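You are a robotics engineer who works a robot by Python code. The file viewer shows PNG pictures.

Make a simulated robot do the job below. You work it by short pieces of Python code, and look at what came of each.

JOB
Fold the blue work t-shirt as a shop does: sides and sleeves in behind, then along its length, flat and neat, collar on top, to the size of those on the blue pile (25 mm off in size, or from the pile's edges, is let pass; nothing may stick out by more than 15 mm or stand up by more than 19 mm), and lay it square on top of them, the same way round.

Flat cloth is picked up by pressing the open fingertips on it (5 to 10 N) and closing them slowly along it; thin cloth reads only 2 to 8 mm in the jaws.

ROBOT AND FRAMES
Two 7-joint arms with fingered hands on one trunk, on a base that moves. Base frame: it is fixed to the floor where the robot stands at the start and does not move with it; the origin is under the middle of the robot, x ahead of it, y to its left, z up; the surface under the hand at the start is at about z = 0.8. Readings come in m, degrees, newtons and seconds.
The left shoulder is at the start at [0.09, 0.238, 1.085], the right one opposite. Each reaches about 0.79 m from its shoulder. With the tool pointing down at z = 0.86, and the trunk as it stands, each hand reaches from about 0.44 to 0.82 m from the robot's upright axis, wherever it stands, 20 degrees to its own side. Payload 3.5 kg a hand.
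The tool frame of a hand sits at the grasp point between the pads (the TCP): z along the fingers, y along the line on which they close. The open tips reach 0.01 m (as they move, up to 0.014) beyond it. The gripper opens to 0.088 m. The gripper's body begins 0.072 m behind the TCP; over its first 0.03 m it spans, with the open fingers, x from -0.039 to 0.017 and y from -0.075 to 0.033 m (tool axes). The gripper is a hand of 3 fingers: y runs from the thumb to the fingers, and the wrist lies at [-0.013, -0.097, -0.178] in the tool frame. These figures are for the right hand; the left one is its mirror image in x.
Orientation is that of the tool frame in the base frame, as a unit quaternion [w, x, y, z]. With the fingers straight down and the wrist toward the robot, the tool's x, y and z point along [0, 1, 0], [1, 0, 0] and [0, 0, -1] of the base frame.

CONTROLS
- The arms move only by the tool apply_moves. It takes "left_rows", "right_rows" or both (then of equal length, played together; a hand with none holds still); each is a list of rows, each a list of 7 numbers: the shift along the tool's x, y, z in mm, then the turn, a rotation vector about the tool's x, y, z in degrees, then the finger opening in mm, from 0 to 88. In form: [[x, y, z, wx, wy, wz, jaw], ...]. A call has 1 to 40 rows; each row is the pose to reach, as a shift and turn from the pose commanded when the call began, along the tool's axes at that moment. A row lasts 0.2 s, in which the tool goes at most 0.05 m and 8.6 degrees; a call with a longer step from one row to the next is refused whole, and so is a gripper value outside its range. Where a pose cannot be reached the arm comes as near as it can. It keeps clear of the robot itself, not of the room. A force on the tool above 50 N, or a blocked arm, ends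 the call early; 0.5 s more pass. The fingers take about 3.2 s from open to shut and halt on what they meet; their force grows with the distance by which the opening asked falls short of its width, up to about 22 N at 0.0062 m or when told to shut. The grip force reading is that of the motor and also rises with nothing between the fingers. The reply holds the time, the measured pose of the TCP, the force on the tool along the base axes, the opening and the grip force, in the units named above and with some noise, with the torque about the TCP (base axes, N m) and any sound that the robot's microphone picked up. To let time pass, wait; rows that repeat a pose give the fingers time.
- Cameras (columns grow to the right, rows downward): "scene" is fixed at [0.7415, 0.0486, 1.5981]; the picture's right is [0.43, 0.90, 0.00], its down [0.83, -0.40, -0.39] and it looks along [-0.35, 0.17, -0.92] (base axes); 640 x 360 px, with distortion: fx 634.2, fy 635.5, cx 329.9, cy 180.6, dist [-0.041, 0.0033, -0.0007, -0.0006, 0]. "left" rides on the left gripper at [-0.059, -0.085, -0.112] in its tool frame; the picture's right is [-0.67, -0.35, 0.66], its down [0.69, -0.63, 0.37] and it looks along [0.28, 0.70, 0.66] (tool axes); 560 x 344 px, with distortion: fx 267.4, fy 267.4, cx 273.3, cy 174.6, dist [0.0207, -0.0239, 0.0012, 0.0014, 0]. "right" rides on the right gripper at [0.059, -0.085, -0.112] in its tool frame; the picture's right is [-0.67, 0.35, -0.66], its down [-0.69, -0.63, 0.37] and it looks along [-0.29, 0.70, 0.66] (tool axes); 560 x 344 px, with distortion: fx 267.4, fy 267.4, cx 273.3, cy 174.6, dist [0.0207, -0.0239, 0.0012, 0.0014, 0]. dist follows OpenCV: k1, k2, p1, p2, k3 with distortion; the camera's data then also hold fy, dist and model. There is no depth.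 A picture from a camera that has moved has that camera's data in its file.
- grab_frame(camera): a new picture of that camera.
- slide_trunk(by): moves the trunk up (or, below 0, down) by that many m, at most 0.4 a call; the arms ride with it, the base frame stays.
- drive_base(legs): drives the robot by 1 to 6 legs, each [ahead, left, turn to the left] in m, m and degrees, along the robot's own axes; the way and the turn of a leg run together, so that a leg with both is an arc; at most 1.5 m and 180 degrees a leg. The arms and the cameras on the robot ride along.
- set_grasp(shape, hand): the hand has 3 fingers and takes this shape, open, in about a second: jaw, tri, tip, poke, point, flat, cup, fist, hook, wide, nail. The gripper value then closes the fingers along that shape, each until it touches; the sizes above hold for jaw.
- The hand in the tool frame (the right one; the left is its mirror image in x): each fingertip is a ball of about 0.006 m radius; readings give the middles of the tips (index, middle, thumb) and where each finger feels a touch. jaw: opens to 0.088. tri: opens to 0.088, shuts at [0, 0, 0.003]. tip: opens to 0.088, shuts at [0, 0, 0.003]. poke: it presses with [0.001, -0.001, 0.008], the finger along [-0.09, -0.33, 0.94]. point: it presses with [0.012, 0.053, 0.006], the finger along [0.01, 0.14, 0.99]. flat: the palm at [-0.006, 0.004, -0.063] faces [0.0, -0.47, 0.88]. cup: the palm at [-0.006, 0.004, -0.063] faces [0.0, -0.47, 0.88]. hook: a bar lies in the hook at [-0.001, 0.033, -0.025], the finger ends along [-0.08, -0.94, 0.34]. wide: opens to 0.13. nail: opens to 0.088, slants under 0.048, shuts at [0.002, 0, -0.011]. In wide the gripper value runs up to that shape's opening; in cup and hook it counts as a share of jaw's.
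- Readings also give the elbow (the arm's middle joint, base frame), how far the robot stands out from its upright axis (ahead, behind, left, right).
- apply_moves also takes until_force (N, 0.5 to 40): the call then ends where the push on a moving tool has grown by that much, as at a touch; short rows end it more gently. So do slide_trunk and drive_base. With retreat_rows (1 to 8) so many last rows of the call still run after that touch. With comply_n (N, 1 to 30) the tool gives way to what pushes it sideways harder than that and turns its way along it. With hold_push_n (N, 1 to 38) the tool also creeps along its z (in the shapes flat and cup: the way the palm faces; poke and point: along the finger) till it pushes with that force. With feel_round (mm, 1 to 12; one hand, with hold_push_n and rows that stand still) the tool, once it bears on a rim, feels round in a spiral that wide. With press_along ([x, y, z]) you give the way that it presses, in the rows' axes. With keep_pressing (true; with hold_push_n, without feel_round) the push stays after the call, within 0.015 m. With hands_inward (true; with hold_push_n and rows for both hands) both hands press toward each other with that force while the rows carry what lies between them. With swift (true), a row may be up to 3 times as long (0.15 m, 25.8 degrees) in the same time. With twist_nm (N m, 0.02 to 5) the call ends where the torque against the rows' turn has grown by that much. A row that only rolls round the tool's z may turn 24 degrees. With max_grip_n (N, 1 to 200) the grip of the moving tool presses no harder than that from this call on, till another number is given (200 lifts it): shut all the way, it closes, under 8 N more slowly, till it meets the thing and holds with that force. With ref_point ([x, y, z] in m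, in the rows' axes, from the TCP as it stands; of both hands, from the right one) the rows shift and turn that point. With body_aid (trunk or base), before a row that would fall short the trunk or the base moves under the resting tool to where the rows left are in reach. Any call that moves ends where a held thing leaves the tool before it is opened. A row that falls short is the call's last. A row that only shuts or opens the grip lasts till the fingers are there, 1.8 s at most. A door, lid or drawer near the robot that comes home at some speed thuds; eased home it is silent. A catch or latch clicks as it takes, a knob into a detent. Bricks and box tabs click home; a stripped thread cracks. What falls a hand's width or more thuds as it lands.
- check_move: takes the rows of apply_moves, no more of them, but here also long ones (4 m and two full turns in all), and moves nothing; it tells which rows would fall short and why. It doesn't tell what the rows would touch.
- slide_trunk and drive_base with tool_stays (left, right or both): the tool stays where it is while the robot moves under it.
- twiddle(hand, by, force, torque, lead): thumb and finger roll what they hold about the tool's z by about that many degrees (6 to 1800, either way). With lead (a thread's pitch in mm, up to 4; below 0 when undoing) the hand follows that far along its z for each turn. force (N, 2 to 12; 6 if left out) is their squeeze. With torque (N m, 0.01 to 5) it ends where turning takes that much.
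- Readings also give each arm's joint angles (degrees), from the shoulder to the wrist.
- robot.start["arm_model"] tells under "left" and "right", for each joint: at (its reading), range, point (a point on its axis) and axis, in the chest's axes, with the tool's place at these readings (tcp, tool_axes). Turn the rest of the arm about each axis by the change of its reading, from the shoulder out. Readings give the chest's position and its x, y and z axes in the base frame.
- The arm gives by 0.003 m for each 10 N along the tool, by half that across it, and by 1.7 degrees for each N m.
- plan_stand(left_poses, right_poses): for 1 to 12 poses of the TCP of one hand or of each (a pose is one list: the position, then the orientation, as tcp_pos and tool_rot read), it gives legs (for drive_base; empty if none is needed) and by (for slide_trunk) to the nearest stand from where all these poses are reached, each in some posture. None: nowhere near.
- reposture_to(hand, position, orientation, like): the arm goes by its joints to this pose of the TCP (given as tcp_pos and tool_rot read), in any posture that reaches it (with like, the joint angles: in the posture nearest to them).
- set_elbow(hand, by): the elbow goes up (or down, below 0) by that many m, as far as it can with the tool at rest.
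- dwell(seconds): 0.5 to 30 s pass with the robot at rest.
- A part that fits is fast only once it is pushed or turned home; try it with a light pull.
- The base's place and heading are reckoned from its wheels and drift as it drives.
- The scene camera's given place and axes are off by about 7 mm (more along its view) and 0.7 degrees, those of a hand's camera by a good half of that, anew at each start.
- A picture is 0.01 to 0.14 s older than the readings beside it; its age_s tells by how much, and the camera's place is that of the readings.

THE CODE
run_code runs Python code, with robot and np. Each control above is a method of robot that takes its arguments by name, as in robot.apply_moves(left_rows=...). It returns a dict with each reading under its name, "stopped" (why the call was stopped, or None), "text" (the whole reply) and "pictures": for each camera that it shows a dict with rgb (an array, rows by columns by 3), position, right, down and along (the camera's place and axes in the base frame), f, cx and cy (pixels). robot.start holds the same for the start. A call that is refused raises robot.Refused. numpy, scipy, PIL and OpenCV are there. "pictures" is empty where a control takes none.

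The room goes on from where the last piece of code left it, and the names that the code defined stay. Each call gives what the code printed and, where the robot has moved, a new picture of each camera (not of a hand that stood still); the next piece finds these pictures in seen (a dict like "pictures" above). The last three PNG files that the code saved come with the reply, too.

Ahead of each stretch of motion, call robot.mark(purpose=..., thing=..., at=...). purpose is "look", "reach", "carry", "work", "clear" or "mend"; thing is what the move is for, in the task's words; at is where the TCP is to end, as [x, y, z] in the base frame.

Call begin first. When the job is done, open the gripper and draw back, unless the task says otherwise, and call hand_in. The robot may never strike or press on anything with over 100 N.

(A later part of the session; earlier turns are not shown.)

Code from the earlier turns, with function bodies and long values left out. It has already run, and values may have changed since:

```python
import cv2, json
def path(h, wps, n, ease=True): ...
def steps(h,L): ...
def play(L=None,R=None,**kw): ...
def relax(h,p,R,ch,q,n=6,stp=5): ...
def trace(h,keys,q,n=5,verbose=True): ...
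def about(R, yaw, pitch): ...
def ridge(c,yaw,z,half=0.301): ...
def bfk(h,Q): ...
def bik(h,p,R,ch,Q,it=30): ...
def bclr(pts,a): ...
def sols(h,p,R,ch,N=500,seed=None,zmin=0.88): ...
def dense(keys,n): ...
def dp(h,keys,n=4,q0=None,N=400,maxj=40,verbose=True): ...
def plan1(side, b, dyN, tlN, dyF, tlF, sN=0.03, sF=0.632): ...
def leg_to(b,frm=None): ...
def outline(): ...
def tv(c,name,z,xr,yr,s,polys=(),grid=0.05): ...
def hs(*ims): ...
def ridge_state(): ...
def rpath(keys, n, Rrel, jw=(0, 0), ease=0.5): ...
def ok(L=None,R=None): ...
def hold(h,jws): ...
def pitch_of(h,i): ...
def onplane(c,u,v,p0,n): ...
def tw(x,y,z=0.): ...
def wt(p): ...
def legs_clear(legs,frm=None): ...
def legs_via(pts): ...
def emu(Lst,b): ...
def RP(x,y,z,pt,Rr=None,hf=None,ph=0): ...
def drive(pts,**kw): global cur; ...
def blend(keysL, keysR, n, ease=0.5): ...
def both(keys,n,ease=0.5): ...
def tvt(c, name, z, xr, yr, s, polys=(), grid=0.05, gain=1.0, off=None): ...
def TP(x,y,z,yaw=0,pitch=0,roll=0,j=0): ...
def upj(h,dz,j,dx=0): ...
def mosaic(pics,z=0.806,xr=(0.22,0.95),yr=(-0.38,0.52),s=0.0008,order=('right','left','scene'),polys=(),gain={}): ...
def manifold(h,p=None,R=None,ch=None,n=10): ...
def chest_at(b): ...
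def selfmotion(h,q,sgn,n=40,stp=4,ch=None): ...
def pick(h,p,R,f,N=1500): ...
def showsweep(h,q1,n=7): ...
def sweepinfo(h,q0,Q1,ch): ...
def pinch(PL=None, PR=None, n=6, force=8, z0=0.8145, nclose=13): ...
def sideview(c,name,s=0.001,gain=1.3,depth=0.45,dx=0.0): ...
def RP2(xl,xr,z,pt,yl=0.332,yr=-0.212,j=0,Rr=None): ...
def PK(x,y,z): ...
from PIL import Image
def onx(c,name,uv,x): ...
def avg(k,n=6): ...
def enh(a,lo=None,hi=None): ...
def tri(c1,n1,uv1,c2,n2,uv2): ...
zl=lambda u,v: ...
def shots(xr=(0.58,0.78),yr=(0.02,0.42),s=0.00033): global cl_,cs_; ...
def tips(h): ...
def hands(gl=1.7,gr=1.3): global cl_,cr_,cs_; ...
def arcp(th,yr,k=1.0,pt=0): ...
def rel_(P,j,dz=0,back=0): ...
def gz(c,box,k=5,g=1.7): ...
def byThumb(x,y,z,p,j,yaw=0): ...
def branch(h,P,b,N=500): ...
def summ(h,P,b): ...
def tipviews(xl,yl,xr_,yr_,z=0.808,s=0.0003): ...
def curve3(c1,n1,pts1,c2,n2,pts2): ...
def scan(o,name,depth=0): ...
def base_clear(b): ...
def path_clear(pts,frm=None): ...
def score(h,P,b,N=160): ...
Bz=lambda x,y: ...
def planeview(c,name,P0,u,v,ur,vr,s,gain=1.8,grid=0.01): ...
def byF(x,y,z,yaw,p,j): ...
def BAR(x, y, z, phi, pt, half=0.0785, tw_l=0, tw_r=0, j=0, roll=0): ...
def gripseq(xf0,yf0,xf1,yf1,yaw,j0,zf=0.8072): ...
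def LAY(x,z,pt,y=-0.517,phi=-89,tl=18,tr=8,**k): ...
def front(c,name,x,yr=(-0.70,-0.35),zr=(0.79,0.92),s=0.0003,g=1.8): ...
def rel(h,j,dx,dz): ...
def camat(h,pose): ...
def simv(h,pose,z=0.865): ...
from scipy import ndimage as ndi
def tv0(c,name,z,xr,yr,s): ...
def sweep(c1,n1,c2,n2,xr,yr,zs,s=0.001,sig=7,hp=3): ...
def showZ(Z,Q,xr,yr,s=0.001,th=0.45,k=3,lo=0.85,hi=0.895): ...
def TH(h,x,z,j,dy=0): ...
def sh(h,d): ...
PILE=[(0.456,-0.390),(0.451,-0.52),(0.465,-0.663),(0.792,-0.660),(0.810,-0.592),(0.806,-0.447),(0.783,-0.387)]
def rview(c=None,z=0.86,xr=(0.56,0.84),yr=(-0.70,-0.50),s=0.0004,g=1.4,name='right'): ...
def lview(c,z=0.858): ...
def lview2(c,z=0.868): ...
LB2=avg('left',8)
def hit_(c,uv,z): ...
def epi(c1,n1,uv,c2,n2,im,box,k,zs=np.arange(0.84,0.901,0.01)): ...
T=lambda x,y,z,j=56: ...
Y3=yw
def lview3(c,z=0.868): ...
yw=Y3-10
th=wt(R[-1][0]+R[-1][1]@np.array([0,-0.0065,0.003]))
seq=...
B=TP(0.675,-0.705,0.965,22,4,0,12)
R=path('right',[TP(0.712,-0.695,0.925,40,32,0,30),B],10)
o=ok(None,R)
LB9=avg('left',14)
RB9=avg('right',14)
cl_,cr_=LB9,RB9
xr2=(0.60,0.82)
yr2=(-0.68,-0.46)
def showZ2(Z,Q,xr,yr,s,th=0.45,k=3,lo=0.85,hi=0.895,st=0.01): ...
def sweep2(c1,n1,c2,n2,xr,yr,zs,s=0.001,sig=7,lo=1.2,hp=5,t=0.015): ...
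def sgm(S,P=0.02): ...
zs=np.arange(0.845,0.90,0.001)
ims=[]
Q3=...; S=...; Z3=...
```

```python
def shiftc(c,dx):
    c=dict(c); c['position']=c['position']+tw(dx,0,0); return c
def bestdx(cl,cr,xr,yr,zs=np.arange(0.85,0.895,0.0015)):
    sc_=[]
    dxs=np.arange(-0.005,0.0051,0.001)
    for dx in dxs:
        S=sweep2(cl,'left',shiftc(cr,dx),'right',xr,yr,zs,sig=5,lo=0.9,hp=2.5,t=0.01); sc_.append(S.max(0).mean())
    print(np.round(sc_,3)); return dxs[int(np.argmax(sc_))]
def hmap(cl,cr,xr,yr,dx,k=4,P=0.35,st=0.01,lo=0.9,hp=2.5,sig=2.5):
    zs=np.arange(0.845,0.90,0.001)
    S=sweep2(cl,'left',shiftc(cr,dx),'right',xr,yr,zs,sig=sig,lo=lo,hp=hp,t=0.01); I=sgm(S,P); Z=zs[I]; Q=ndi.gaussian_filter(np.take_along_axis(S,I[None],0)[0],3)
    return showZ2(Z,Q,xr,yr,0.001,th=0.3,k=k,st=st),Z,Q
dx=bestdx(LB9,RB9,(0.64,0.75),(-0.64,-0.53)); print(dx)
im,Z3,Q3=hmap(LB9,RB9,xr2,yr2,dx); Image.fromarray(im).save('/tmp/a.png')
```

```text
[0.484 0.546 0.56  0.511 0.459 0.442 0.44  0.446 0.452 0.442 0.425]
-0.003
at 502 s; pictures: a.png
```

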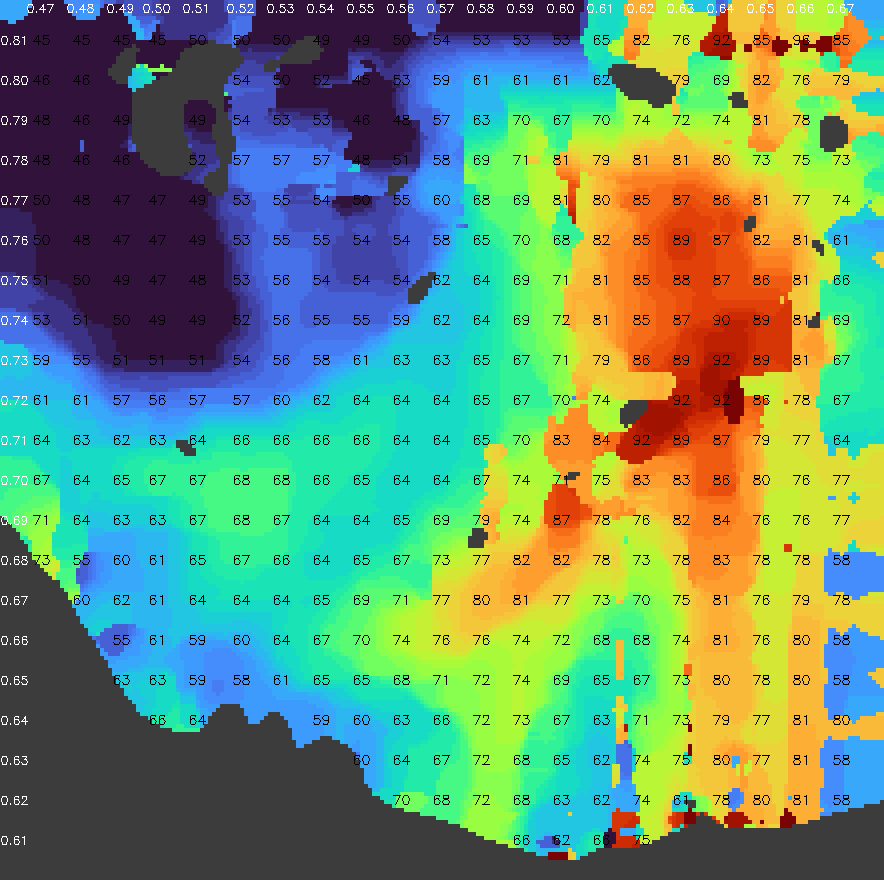

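```python
PP=lambda x,y,z,pt=12,yaw=20: TP(x,y,z,yaw,pt,0,12)
robot.mark(purpose='work',thing='blue work t-shirt',at=[float(v) for v in PP(0.72,-0.64,0.863)[0]])
R=path('right',[PP(0.712,-0.648,0.925,10),PP(0.722,-0.634,0.898),PP(0.722,-0.634,0.866)],11)
R+=[PP(0.722,-0.635,0.863),PP(0.721,-0.638,0.862),PP(0.720,-0.641,0.862),PP(0.720,-0.642,0.862)]
B=TP(0.695,-0.70,0.94,22,8,0,12)
R2=[PP(0.720,-0.642,0.870),PP(0.720,-0.643,0.884),PP(0.719,-0.646,0.899),PP(0.715,-0.657,0.913),PP(0.708,-0.672,0.925,10,21),PP(0.701,-0.687,0.934,9,21),PP(0.697,-0.696,0.938,8,22),B]
o=ok(None,R+R2); print(o)
if o=='OK':
    r=play(None,R); hands(1.8,1.4); r=play(None,R2)
LB10=avg('left',12); RB10=avg('right',12); cl_,cr_=LB10,RB10
dx=bestdx(LB10,RB10,(0.66,0.75),(-0.64,-0.53)); print(dx)
im,Z4,Q4=hmap(LB10,RB10,xr2,yr2,dx); Image.fromarray(im).save('/tmp/b.png')
Image.fromarray(np.hstack([tvt(LB10,'left',0.875,xr2,yr2,0.0004,polys=[PILE],gain=1.9,grid=0.02),tvt(RB10,'right',0.875,xr2,yr2,0.0004,polys=[PILE],gain=1.4,grid=0.02)])).save('/tmp/c.png')
```

```text
OK
t 506.2 stopped None
left [0.7231, -0.4839, 0.9744] F [-2.9, -0.2, 3.4] w 0.0082 g 0.1 J [85.4, 18.7, -28.0, 61.5, 69.3, -88.2, 35.0] elb [0.402, -0.272, 1.031]
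right [0.7557, -0.5994, 0.8627] F [0.2, 0.7, 2.4] w 0.0122 g 0.0 J [64.4, 24.5, -20.6, 70.0, 52.2, -72.8, 30.0] elb [0.393, -0.798, 0.94]
  | right joints allow a turn about the tool's z of: [90.0, -50.0]
  | robot x, y, heading: [0.0278, -0.5289, 3.6]
  | chest position: [0.065, -0.5233, 1.0898]
  | stops so far: 1
t 508.2 stopped None
left [0.7232, -0.4842, 0.9743] F [-2.9, -0.5, 3.4] w 0.0082 g 0.0 J [85.4, 18.7, -28.0, 61.5, 69.3, -88.3, 35.0] elb [0.402, -0.272, 1.031]
right [0.7343, -0.6595, 0.9393] F [0.0, 0.9, 0.3] w 0.0112 g 0.1 J [66.7, 33.1, -14.5, 78.3, 69.0, -91.9, 32.7] elb [0.399, -0.838, 0.97]
  | right joints allow a turn about the tool's z of: [110.0, -60.0]
  | robot x, y, heading: [0.0277, -0.5289, 3.6]
  | chest position: [0.0653, -0.5236, 1.0898]
  | stops so far: 1
[0.488 0.571 0.626 0.582 0.51  0.473 0.462 0.468 0.485 0.489 0.472]
-0.003
at 508 s; pictures: scene, right, a.png, b.png, c.png
```

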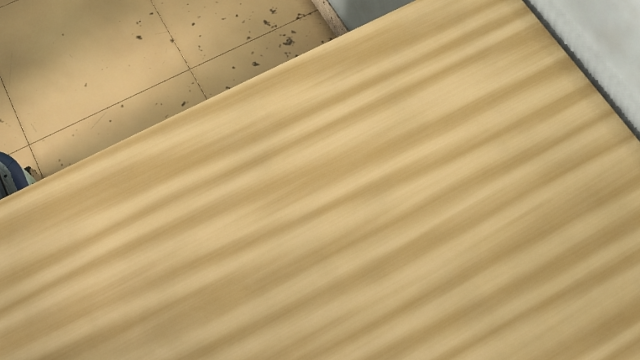

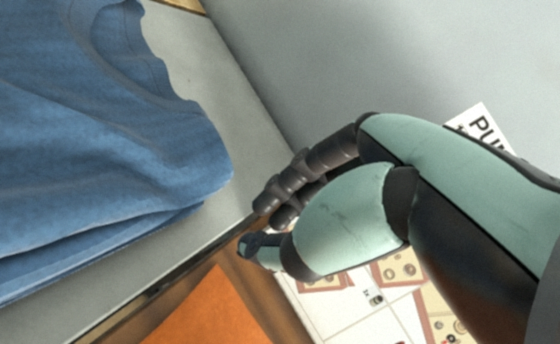

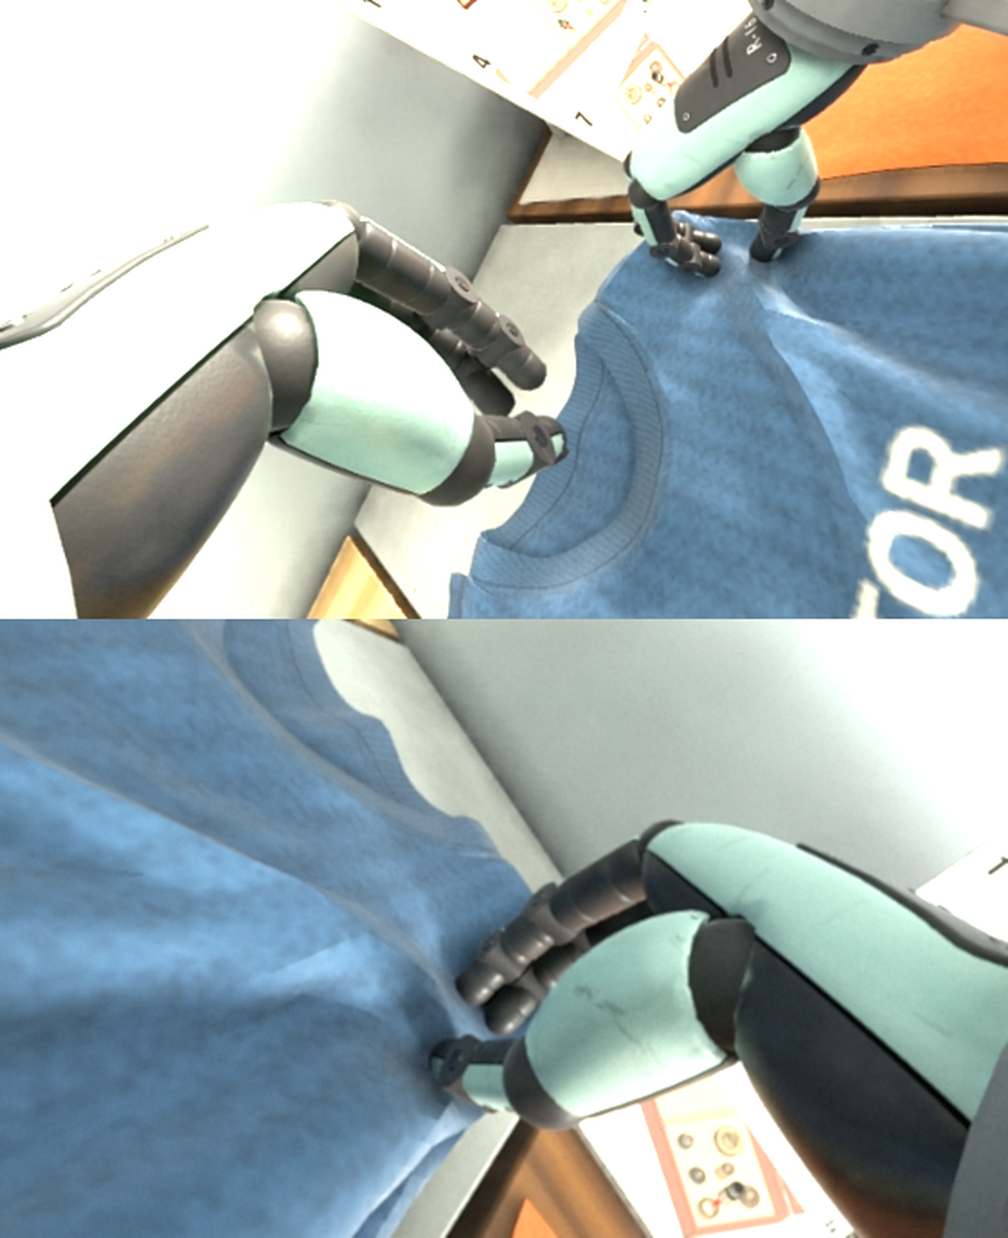

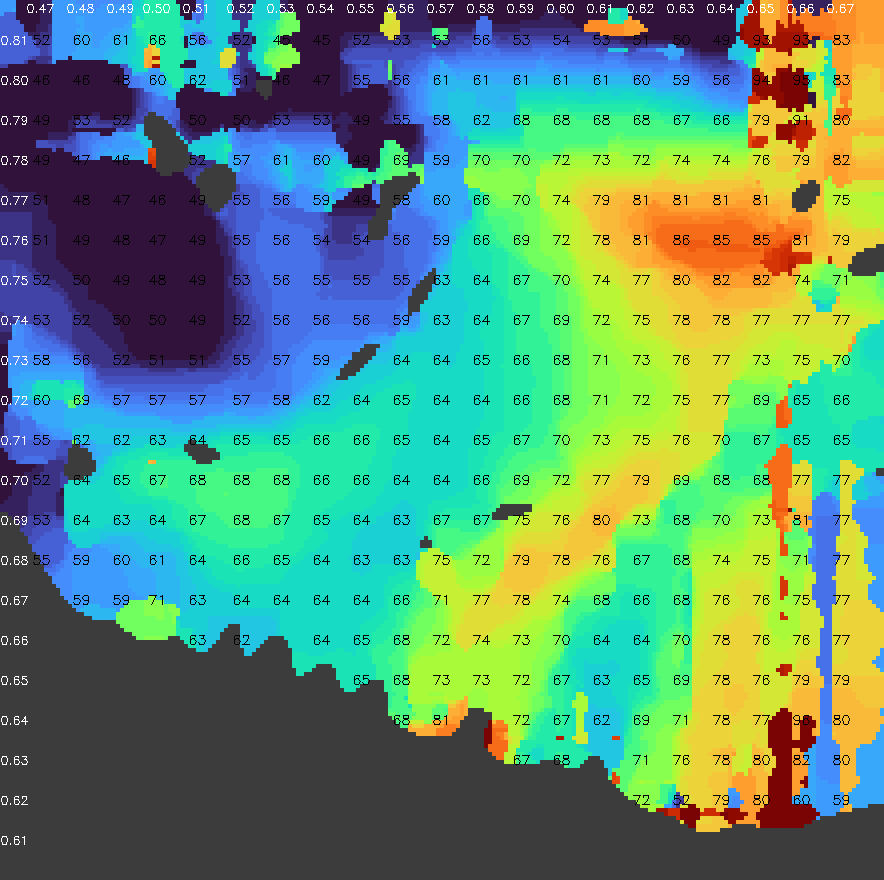

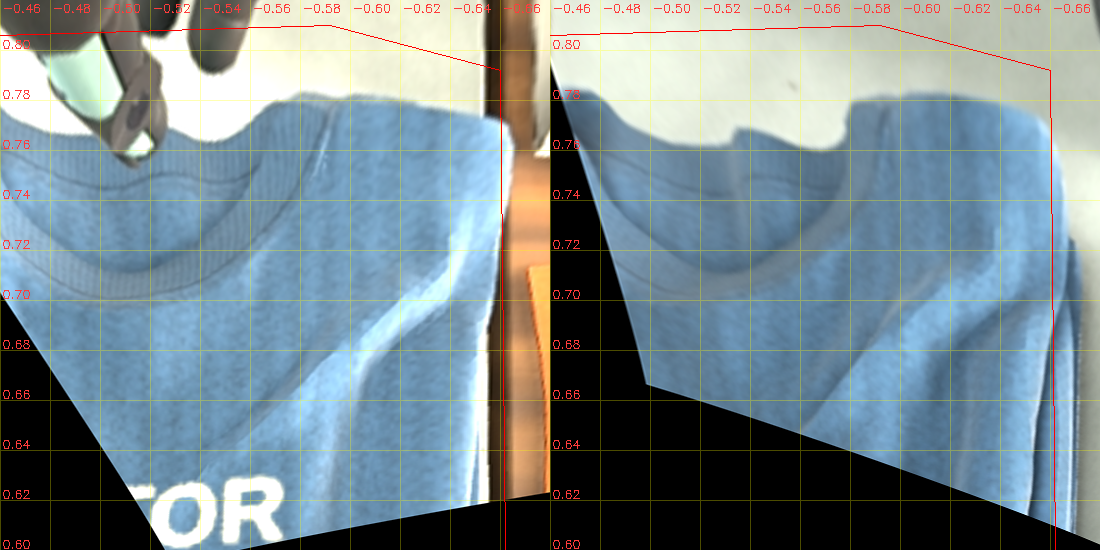

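```python
robot.mark(purpose='work',thing='blue work t-shirt',at=[float(v) for v in PP(0.658,-0.634,0.863)[0]])
R=path('right',[PP(0.672,-0.640,0.912,10),PP(0.662,-0.620,0.885),PP(0.662,-0.620,0.865)],9)
R+=[PP(0.662,-0.621,0.863),PP(0.661,-0.624,0.863),PP(0.660,-0.628,0.863),PP(0.659,-0.632,0.863),PP(0.659,-0.634,0.863)]
o=ok(None,R); print(o)
if o=='OK':
    r=play(None,R)
    A=TP(0.545,-0.36,1.05,-19,-3,0,30);B=TP(0.545,-0.69,1.05,19,-3,0,30)
    robot.mark(purpose='clear',thing='blue work t-shirt',at=[float(v) for v in B[0]])
    R=path('right',[PP(0.659,-0.634,0.895),B],13); L=path('left',[A],13); o=ok(L,R); print(o,steps('right',R))
    if o=='OK': r=play(L,R)
HVl3=avg('left',14); HVr3=avg('right',14); cl_,cr_=HVl3,HVr3
a=tvt(cl_,'left',0.865,(0.43,0.85),(-0.70,-0.35),0.0005,polys=[PILE],gain=1.7,grid=0.05)
b=tvt(cr_,'right',0.865,(0.43,0.85),(-0.70,-0.35),0.0005,polys=[PILE],gain=1.35,grid=0.05)
Image.fromarray(np.hstack([a,b])).save('/tmp/a.png')
dx=bestdx(HVl3,HVr3,(0.56,0.72),(-0.60,-0.45)); print(dx)
im,Z5,Q5=hmap(HVl3,HVr3,(0.47,0.83),(-0.69,-0.36),dx,k=4,lo=1.1,hp=3,sig=3); Image.fromarray(im).save('/tmp/b.png')
```

```text
OK
t 511.5 stopped None
left [0.7231, -0.4837, 0.9743] F [-2.9, -0.3, 3.5] w 0.0082 g 0.1 J [85.4, 18.7, -28.0, 61.4, 69.3, -88.2, 35.0] elb [0.402, -0.272, 1.031]
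right [0.694, -0.5953, 0.8632] F [0.4, 2.2, 1.2] w 0.0119 g 0.0 J [56.1, 27.0, -21.6, 89.6, 52.5, -83.5, 42.4] elb [0.367, -0.824, 0.909]
  | right joints allow a turn about the tool's z of: [110.0, -100.0]
  | robot x, y, heading: [0.0277, -0.5289, 3.6]
  | chest position: [0.0649, -0.5231, 1.0898]
  | stops so far: 1
OK (np.float64(0.02253521425378833), np.float64(1.6179543910267584))
t 514.7 stopped None
left [0.5633, -0.3273, 1.048] F [0.2, -1.2, 1.2] w 0.0279 g 0.0 J [77.9, 52.6, -25.6, 106.6, 110.7, -126.2, 80.6] elb [0.347, -0.103, 1.061]
right [0.5836, -0.658, 1.0501] F [-0.1, -1.6, -0.6] w 0.0309 g 0.1 J [75.4, 48.4, -19.7, 106.8, 112.1, -134.7, 84.3] elb [0.401, -0.891, 1.042]
  | left joints allow a turn about the tool's z of: [90.0, -110.0]
  | right joints allow a turn about the tool's z of: [110.0, -90.0]
  | robot x, y, heading: [0.0277, -0.5289, 3.6]
  | chest position: [0.0644, -0.523, 1.0897]
  | stops so far: 1
[0.546 0.588 0.662 0.754 0.781 0.718 0.618 0.546 0.51  0.492 0.487]
-0.001
at 515 s; pictures: scene, right, left, a.png, b.png
```

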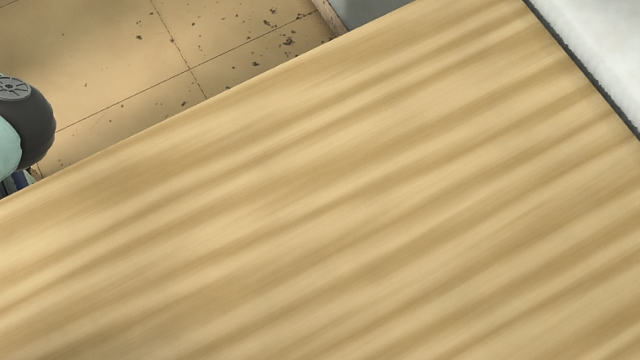

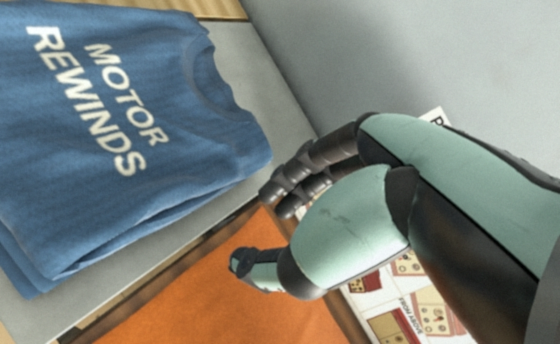

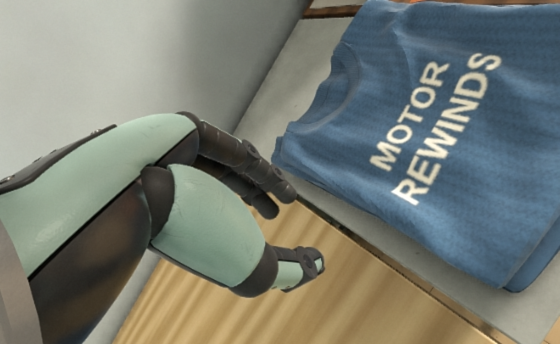

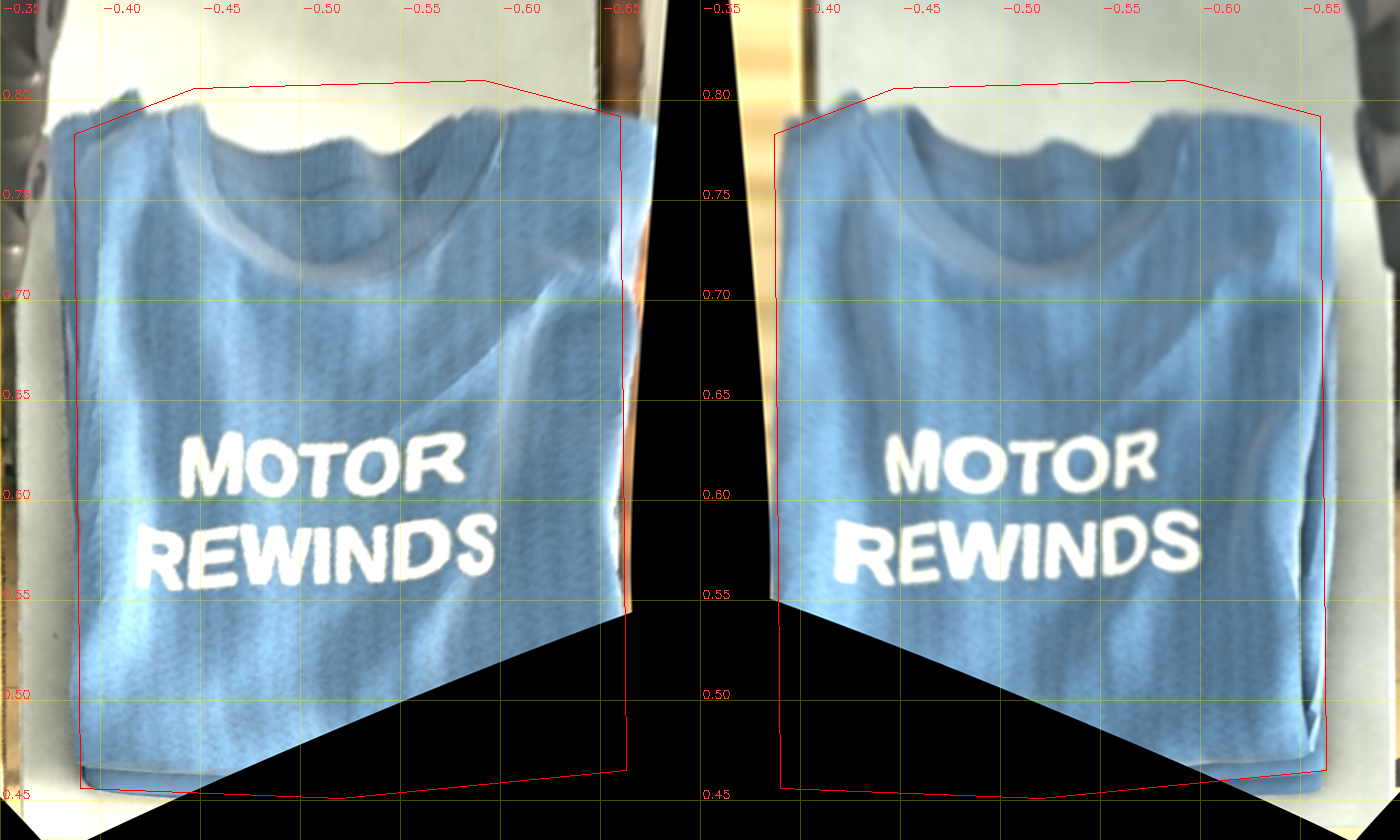

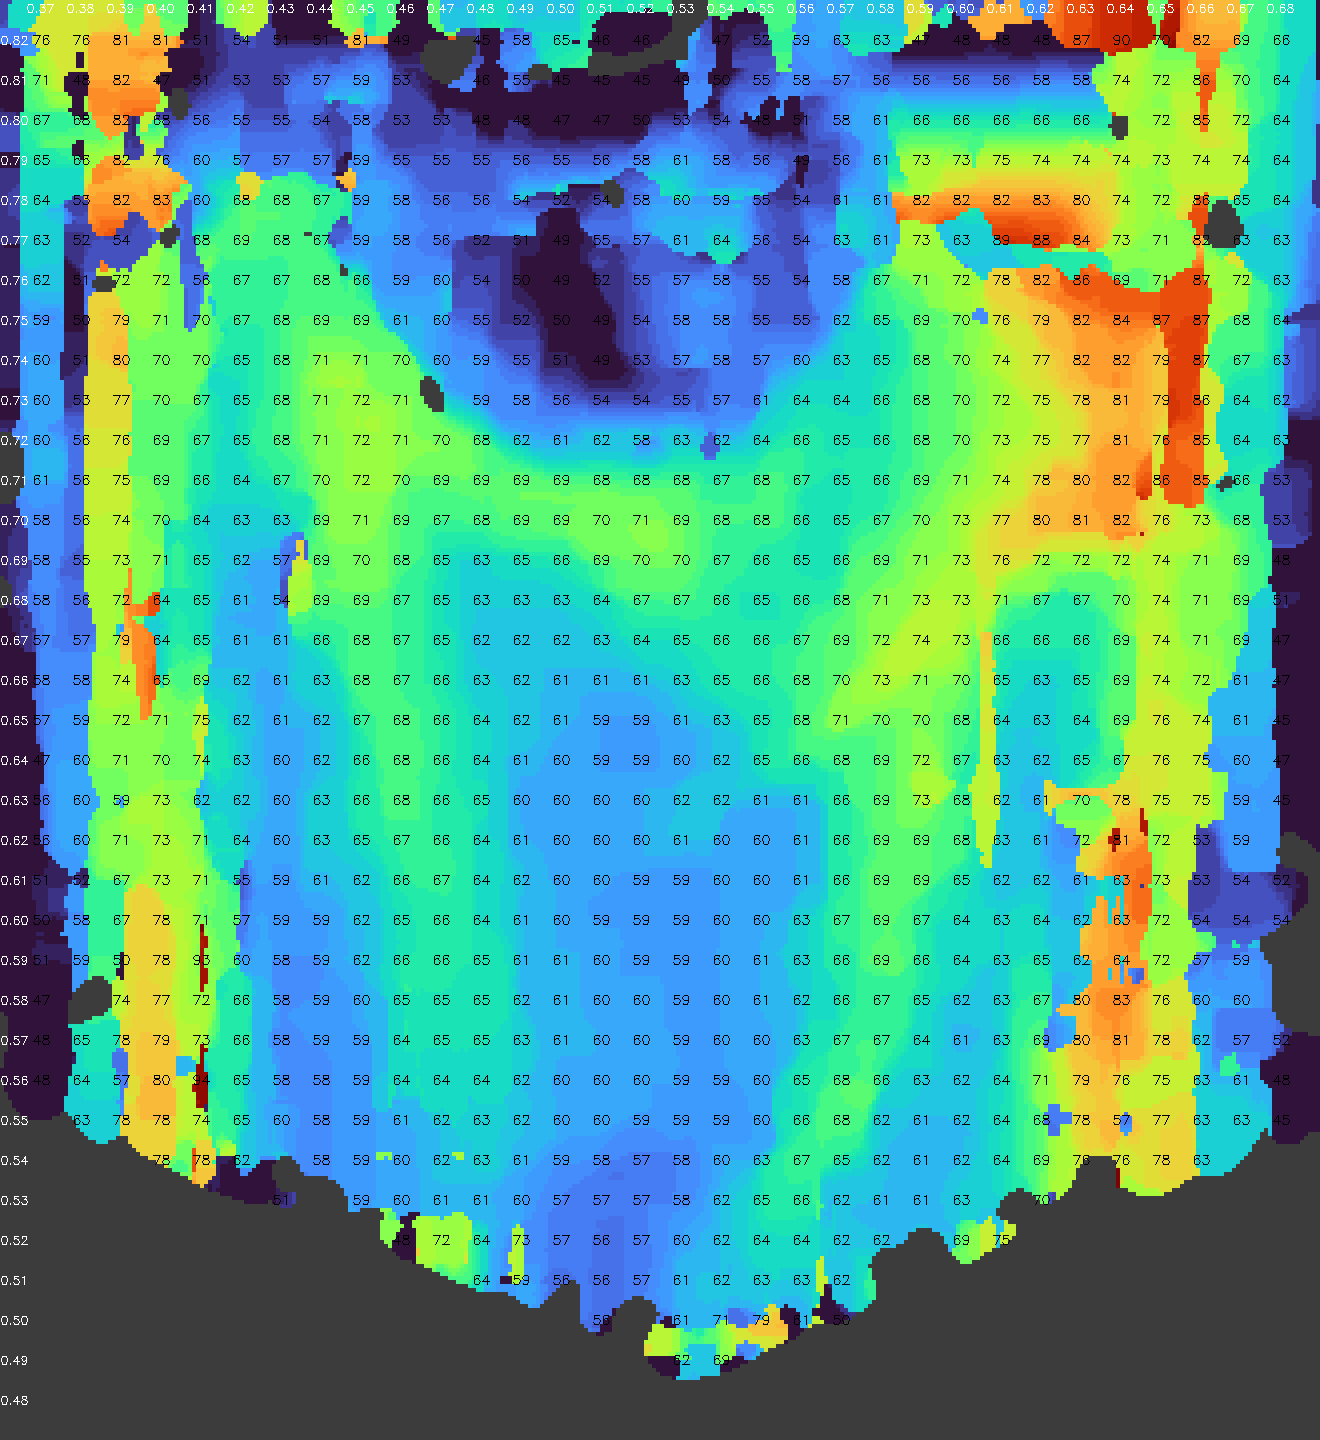

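```python
cands=[((0.49,-0.40,1.08,-17,3),(0.49,-0.65,1.08,17,3)),((0.48,-0.41,1.07,-22,0),(0.48,-0.64,1.07,22,0)),((0.48,-0.40,1.10,-25,-3),(0.48,-0.65,1.10,25,-3))]
rows=[]
for a,b in cands:
    A=TP(*a,0,50);B=TP(*b,0,50)
    rows.append(np.hstack([simv('left',A),simv('right',B)]))
    print(ok(path('left',[A],6),path('right',[B],6)), wt(camat('left',A)['position']).round(3), wt(camat('right',B)['position']).round(3))
Image.fromarray(np.vstack(rows)).save('/tmp/b.png')
m=(Q5>0.5); X=0.83-np.arange(Z5.shape[0])[:,None]*0.001; Y=-0.36-np.arange(Z5.shape[1])[None]*0.001
m&=(X<0.775)&(X>0.5)&(Y<-0.392)&(Y>-0.655); print(np.percentile(Z5[m],[25,50,75,90,95,99]))
```

```text
OK [ 0.385 -0.429  1.185] [ 0.387 -0.621  1.188]
OK [ 0.378 -0.432  1.18 ] [ 0.38  -0.618  1.183]
OK [ 0.382 -0.419  1.214] [ 0.385 -0.631  1.217]
[0.861 0.865 0.869 0.875 0.879 0.885]
at 515 s; pictures: scene, b.png
```

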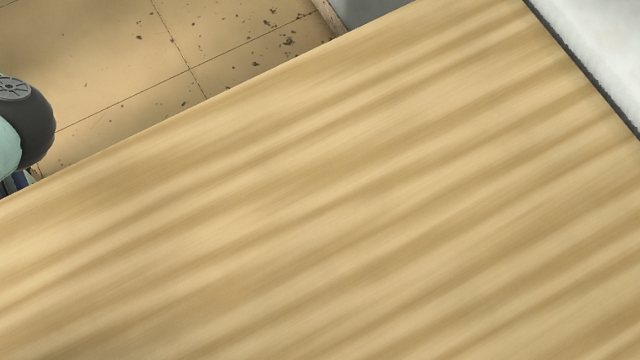

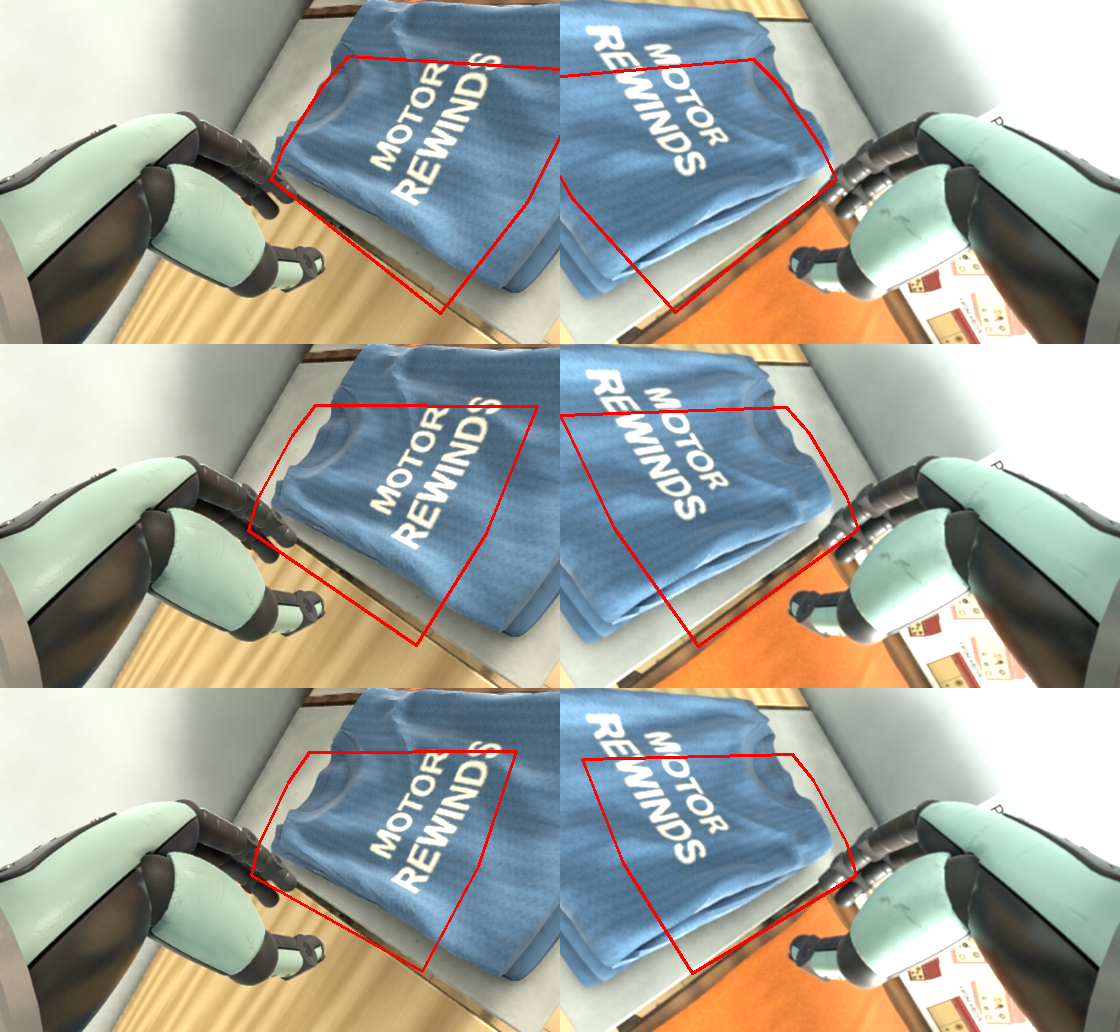

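```python
PL=lambda y,z: TP(0.568,y,z,-8,3,0,30)
PR=lambda y,z: TP(0.583,y,z,8,3,0,30)
robot.mark(purpose='work',thing='blue work t-shirt',at=[float(v) for v in PR(-0.644,0.86)[0]])
L=path('left',[PL(-0.403,0.90),PL(-0.404,0.864)],12); R=path('right',[PR(-0.636,0.90),PR(-0.635,0.864)],12)
L+=[PL(-0.403,0.861),PL(-0.402,0.860),PL(-0.400,0.860),PL(-0.399,0.860)]
R+=[PR(-0.636,0.861),PR(-0.639,0.860),PR(-0.642,0.860),PR(-0.644,0.860)]
o=ok(L,R); print(o,steps('left',L))
if o=='OK':
    r=play(L,R)
    hands(1.8,1.4)
```

```text
OK (np.float64(0.02065440388682737), np.float64(1.5180224894577978))
t 519.1 stopped None
left [0.5894, -0.3658, 0.8586] F [-2.0, -2.6, 3.5] w 0.0292 g 0.0 J [55.6, 38.9, -34.3, 109.0, 63.8, -105.0, 79.5] elb [0.3139, -0.135, 0.93]
right [0.6183, -0.6092, 0.8608] F [0.3, 0.5, 3.3] w 0.0282 g 0.0 J [53.7, 31.5, -27.3, 105.3, 60.8, -109.4, 74.2] elb [0.357, -0.847, 0.908]
  | left joints allow a turn about the tool's z of: [160.0, -50.0]
  | right joints allow a turn about the tool's z of: [90.0, -190.0]
  | robot x, y, heading: [0.0277, -0.5289, 3.6]
  | chest position: [0.0636, -0.5227, 1.0902]
  | stops so far: 1
at 520 s; pictures: scene, right, left, a.png
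```

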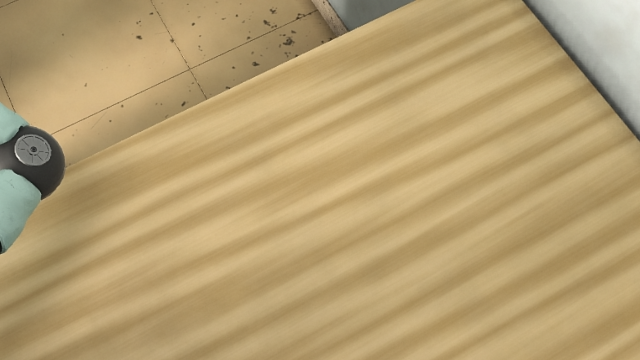

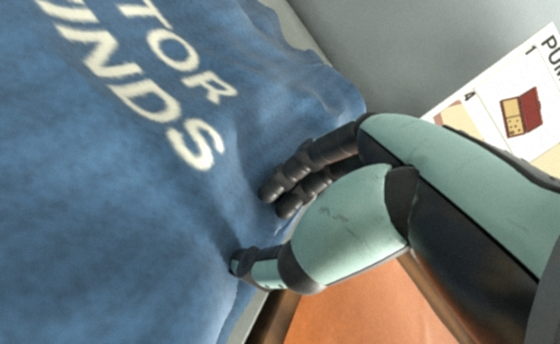

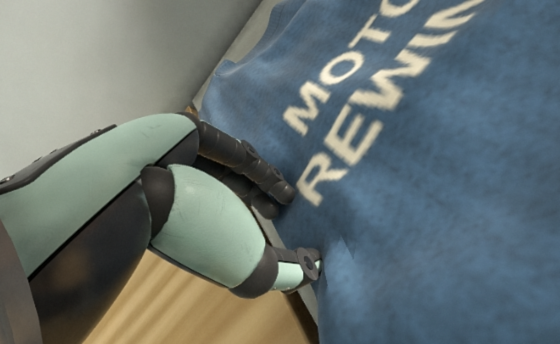

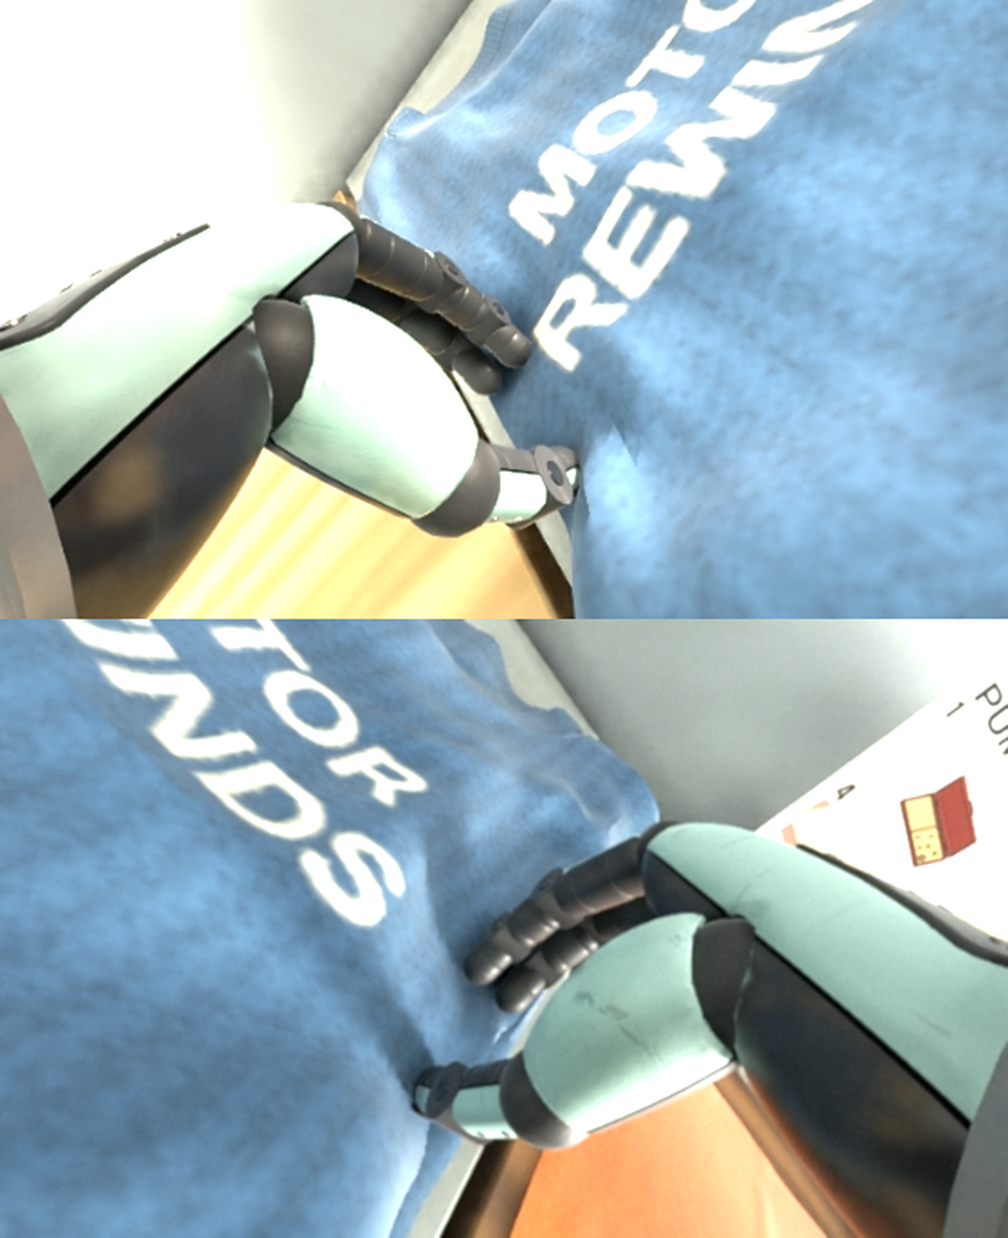

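```python
PS=lambda x,z: TP(x,-0.638,z,10,7,0,30)
A=TP(0.475,-0.39,1.05,-20,1,0,50); B=TP(0.475,-0.66,1.05,20,1,0,50)
robot.mark(purpose='work',thing='blue work t-shirt',at=[float(v) for v in PS(0.738,0.862)[0]])
R=path('right',[PR(-0.644,0.893),TP(0.655,-0.641,0.922,9,5,0,30),PS(0.729,0.897),PS(0.731,0.865)],15)
R+=[PS(0.732,0.862),PS(0.734,0.862),PS(0.737,0.862),PS(0.739,0.862)]
L=path('left',[PL(-0.399,0.895),A],14); L+=[L[-1]]*5
o=ok(L,R); print(o,steps('right',R))
if o=='OK':
    r=play(L,R)
    robot.mark(purpose='clear',thing='blue work t-shirt',at=[float(v) for v in B[0]])
    R=path('right',[PS(0.739,0.897),TP(0.66,-0.645,0.975,13,5,0,38),B],15); o=ok(None,R); print(o,steps('right',R))
    if o=='OK': r=play(None,R)
HVl4=avg('left',16); HVr4=avg('right',16); cl_,cr_=HVl4,HVr4
a=tvt(cl_,'left',0.865,(0.43,0.85),(-0.70,-0.35),0.0005,polys=[PILE],gain=1.7,grid=0.05)
b=tvt(cr_,'right',0.865,(0.43,0.85),(-0.70,-0.35),0.0005,polys=[PILE],gain=1.35,grid=0.05)
Image.fromarray(np.hstack([a,b])).save('/tmp/a.png')
dx=bestdx(HVl4,HVr4,(0.50,0.70),(-0.60,-0.45)); print(dx)
im,Z6,Q6=hmap(HVl4,HVr4,(0.45,0.82),(-0.69,-0.36),dx,k=4,lo=1.1,hp=3,sig=3); Image.fromarray(im).save('/tmp/b.png')
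```

```text
OK (np.float64(0.02141891466256324), np.float64(0.510778629056814))
t 523.9 stopped None
left [0.4956, -0.362, 1.048] F [-0.4, -1.3, 3.0] w 0.0496 g 0.0 J [77.7, 56.2, -27.2, 124.8, 113.7, -126.6, 96.6] elb [0.337, -0.09, 1.069]
right [0.7741, -0.5944, 0.8627] F [-1.8, -0.7, 3.5] w 0.0306 g 0.1 J [73.1, 23.8, -28.5, 58.5, 50.9, -74.9, 43.8] elb [0.414, -0.776, 0.977]
  | left joints allow a turn about the tool's z of: [90.0, -100.0]
  | right joints allow a turn about the tool's z of: [60.0, -50.0]
  | robot x, y, heading: [0.0277, -0.5289, 3.6]
  | chest position: [0.0639, -0.5224, 1.09]
  | stops so far: 1
OK (np.float64(0.030605179496220266), np.float64(1.133403725928951))
t 527.6 stopped None
left [0.4956, -0.3625, 1.0481] F [0.9, -0.5, 2.7] w 0.0496 g 0.1 J [77.4, 56.0, -27.1, 124.7, 113.5, -126.6, 96.5] elb [0.336, -0.09, 1.069]
right [0.5116, -0.6325, 1.0498] F [0.2, -1.3, 0.1] w 0.049 g 0.0 J [75.5, 53.9, -23.6, 125.0, 115.6, -132.1, 98.6] elb [0.391, -0.913, 1.057]
  | right joints allow a turn about the tool's z of: [100.0, -90.0]
  | robot x, y, heading: [0.0277, -0.5289, 3.6]
  | chest position: [0.0632, -0.5231, 1.0909]
  | stops so far: 1
[0.521 0.555 0.642 0.749 0.811 0.777 0.699 0.629 0.582 0.552 0.528]
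-0.001
at 528 s; pictures: scene, right, left, a.png, b.png
```

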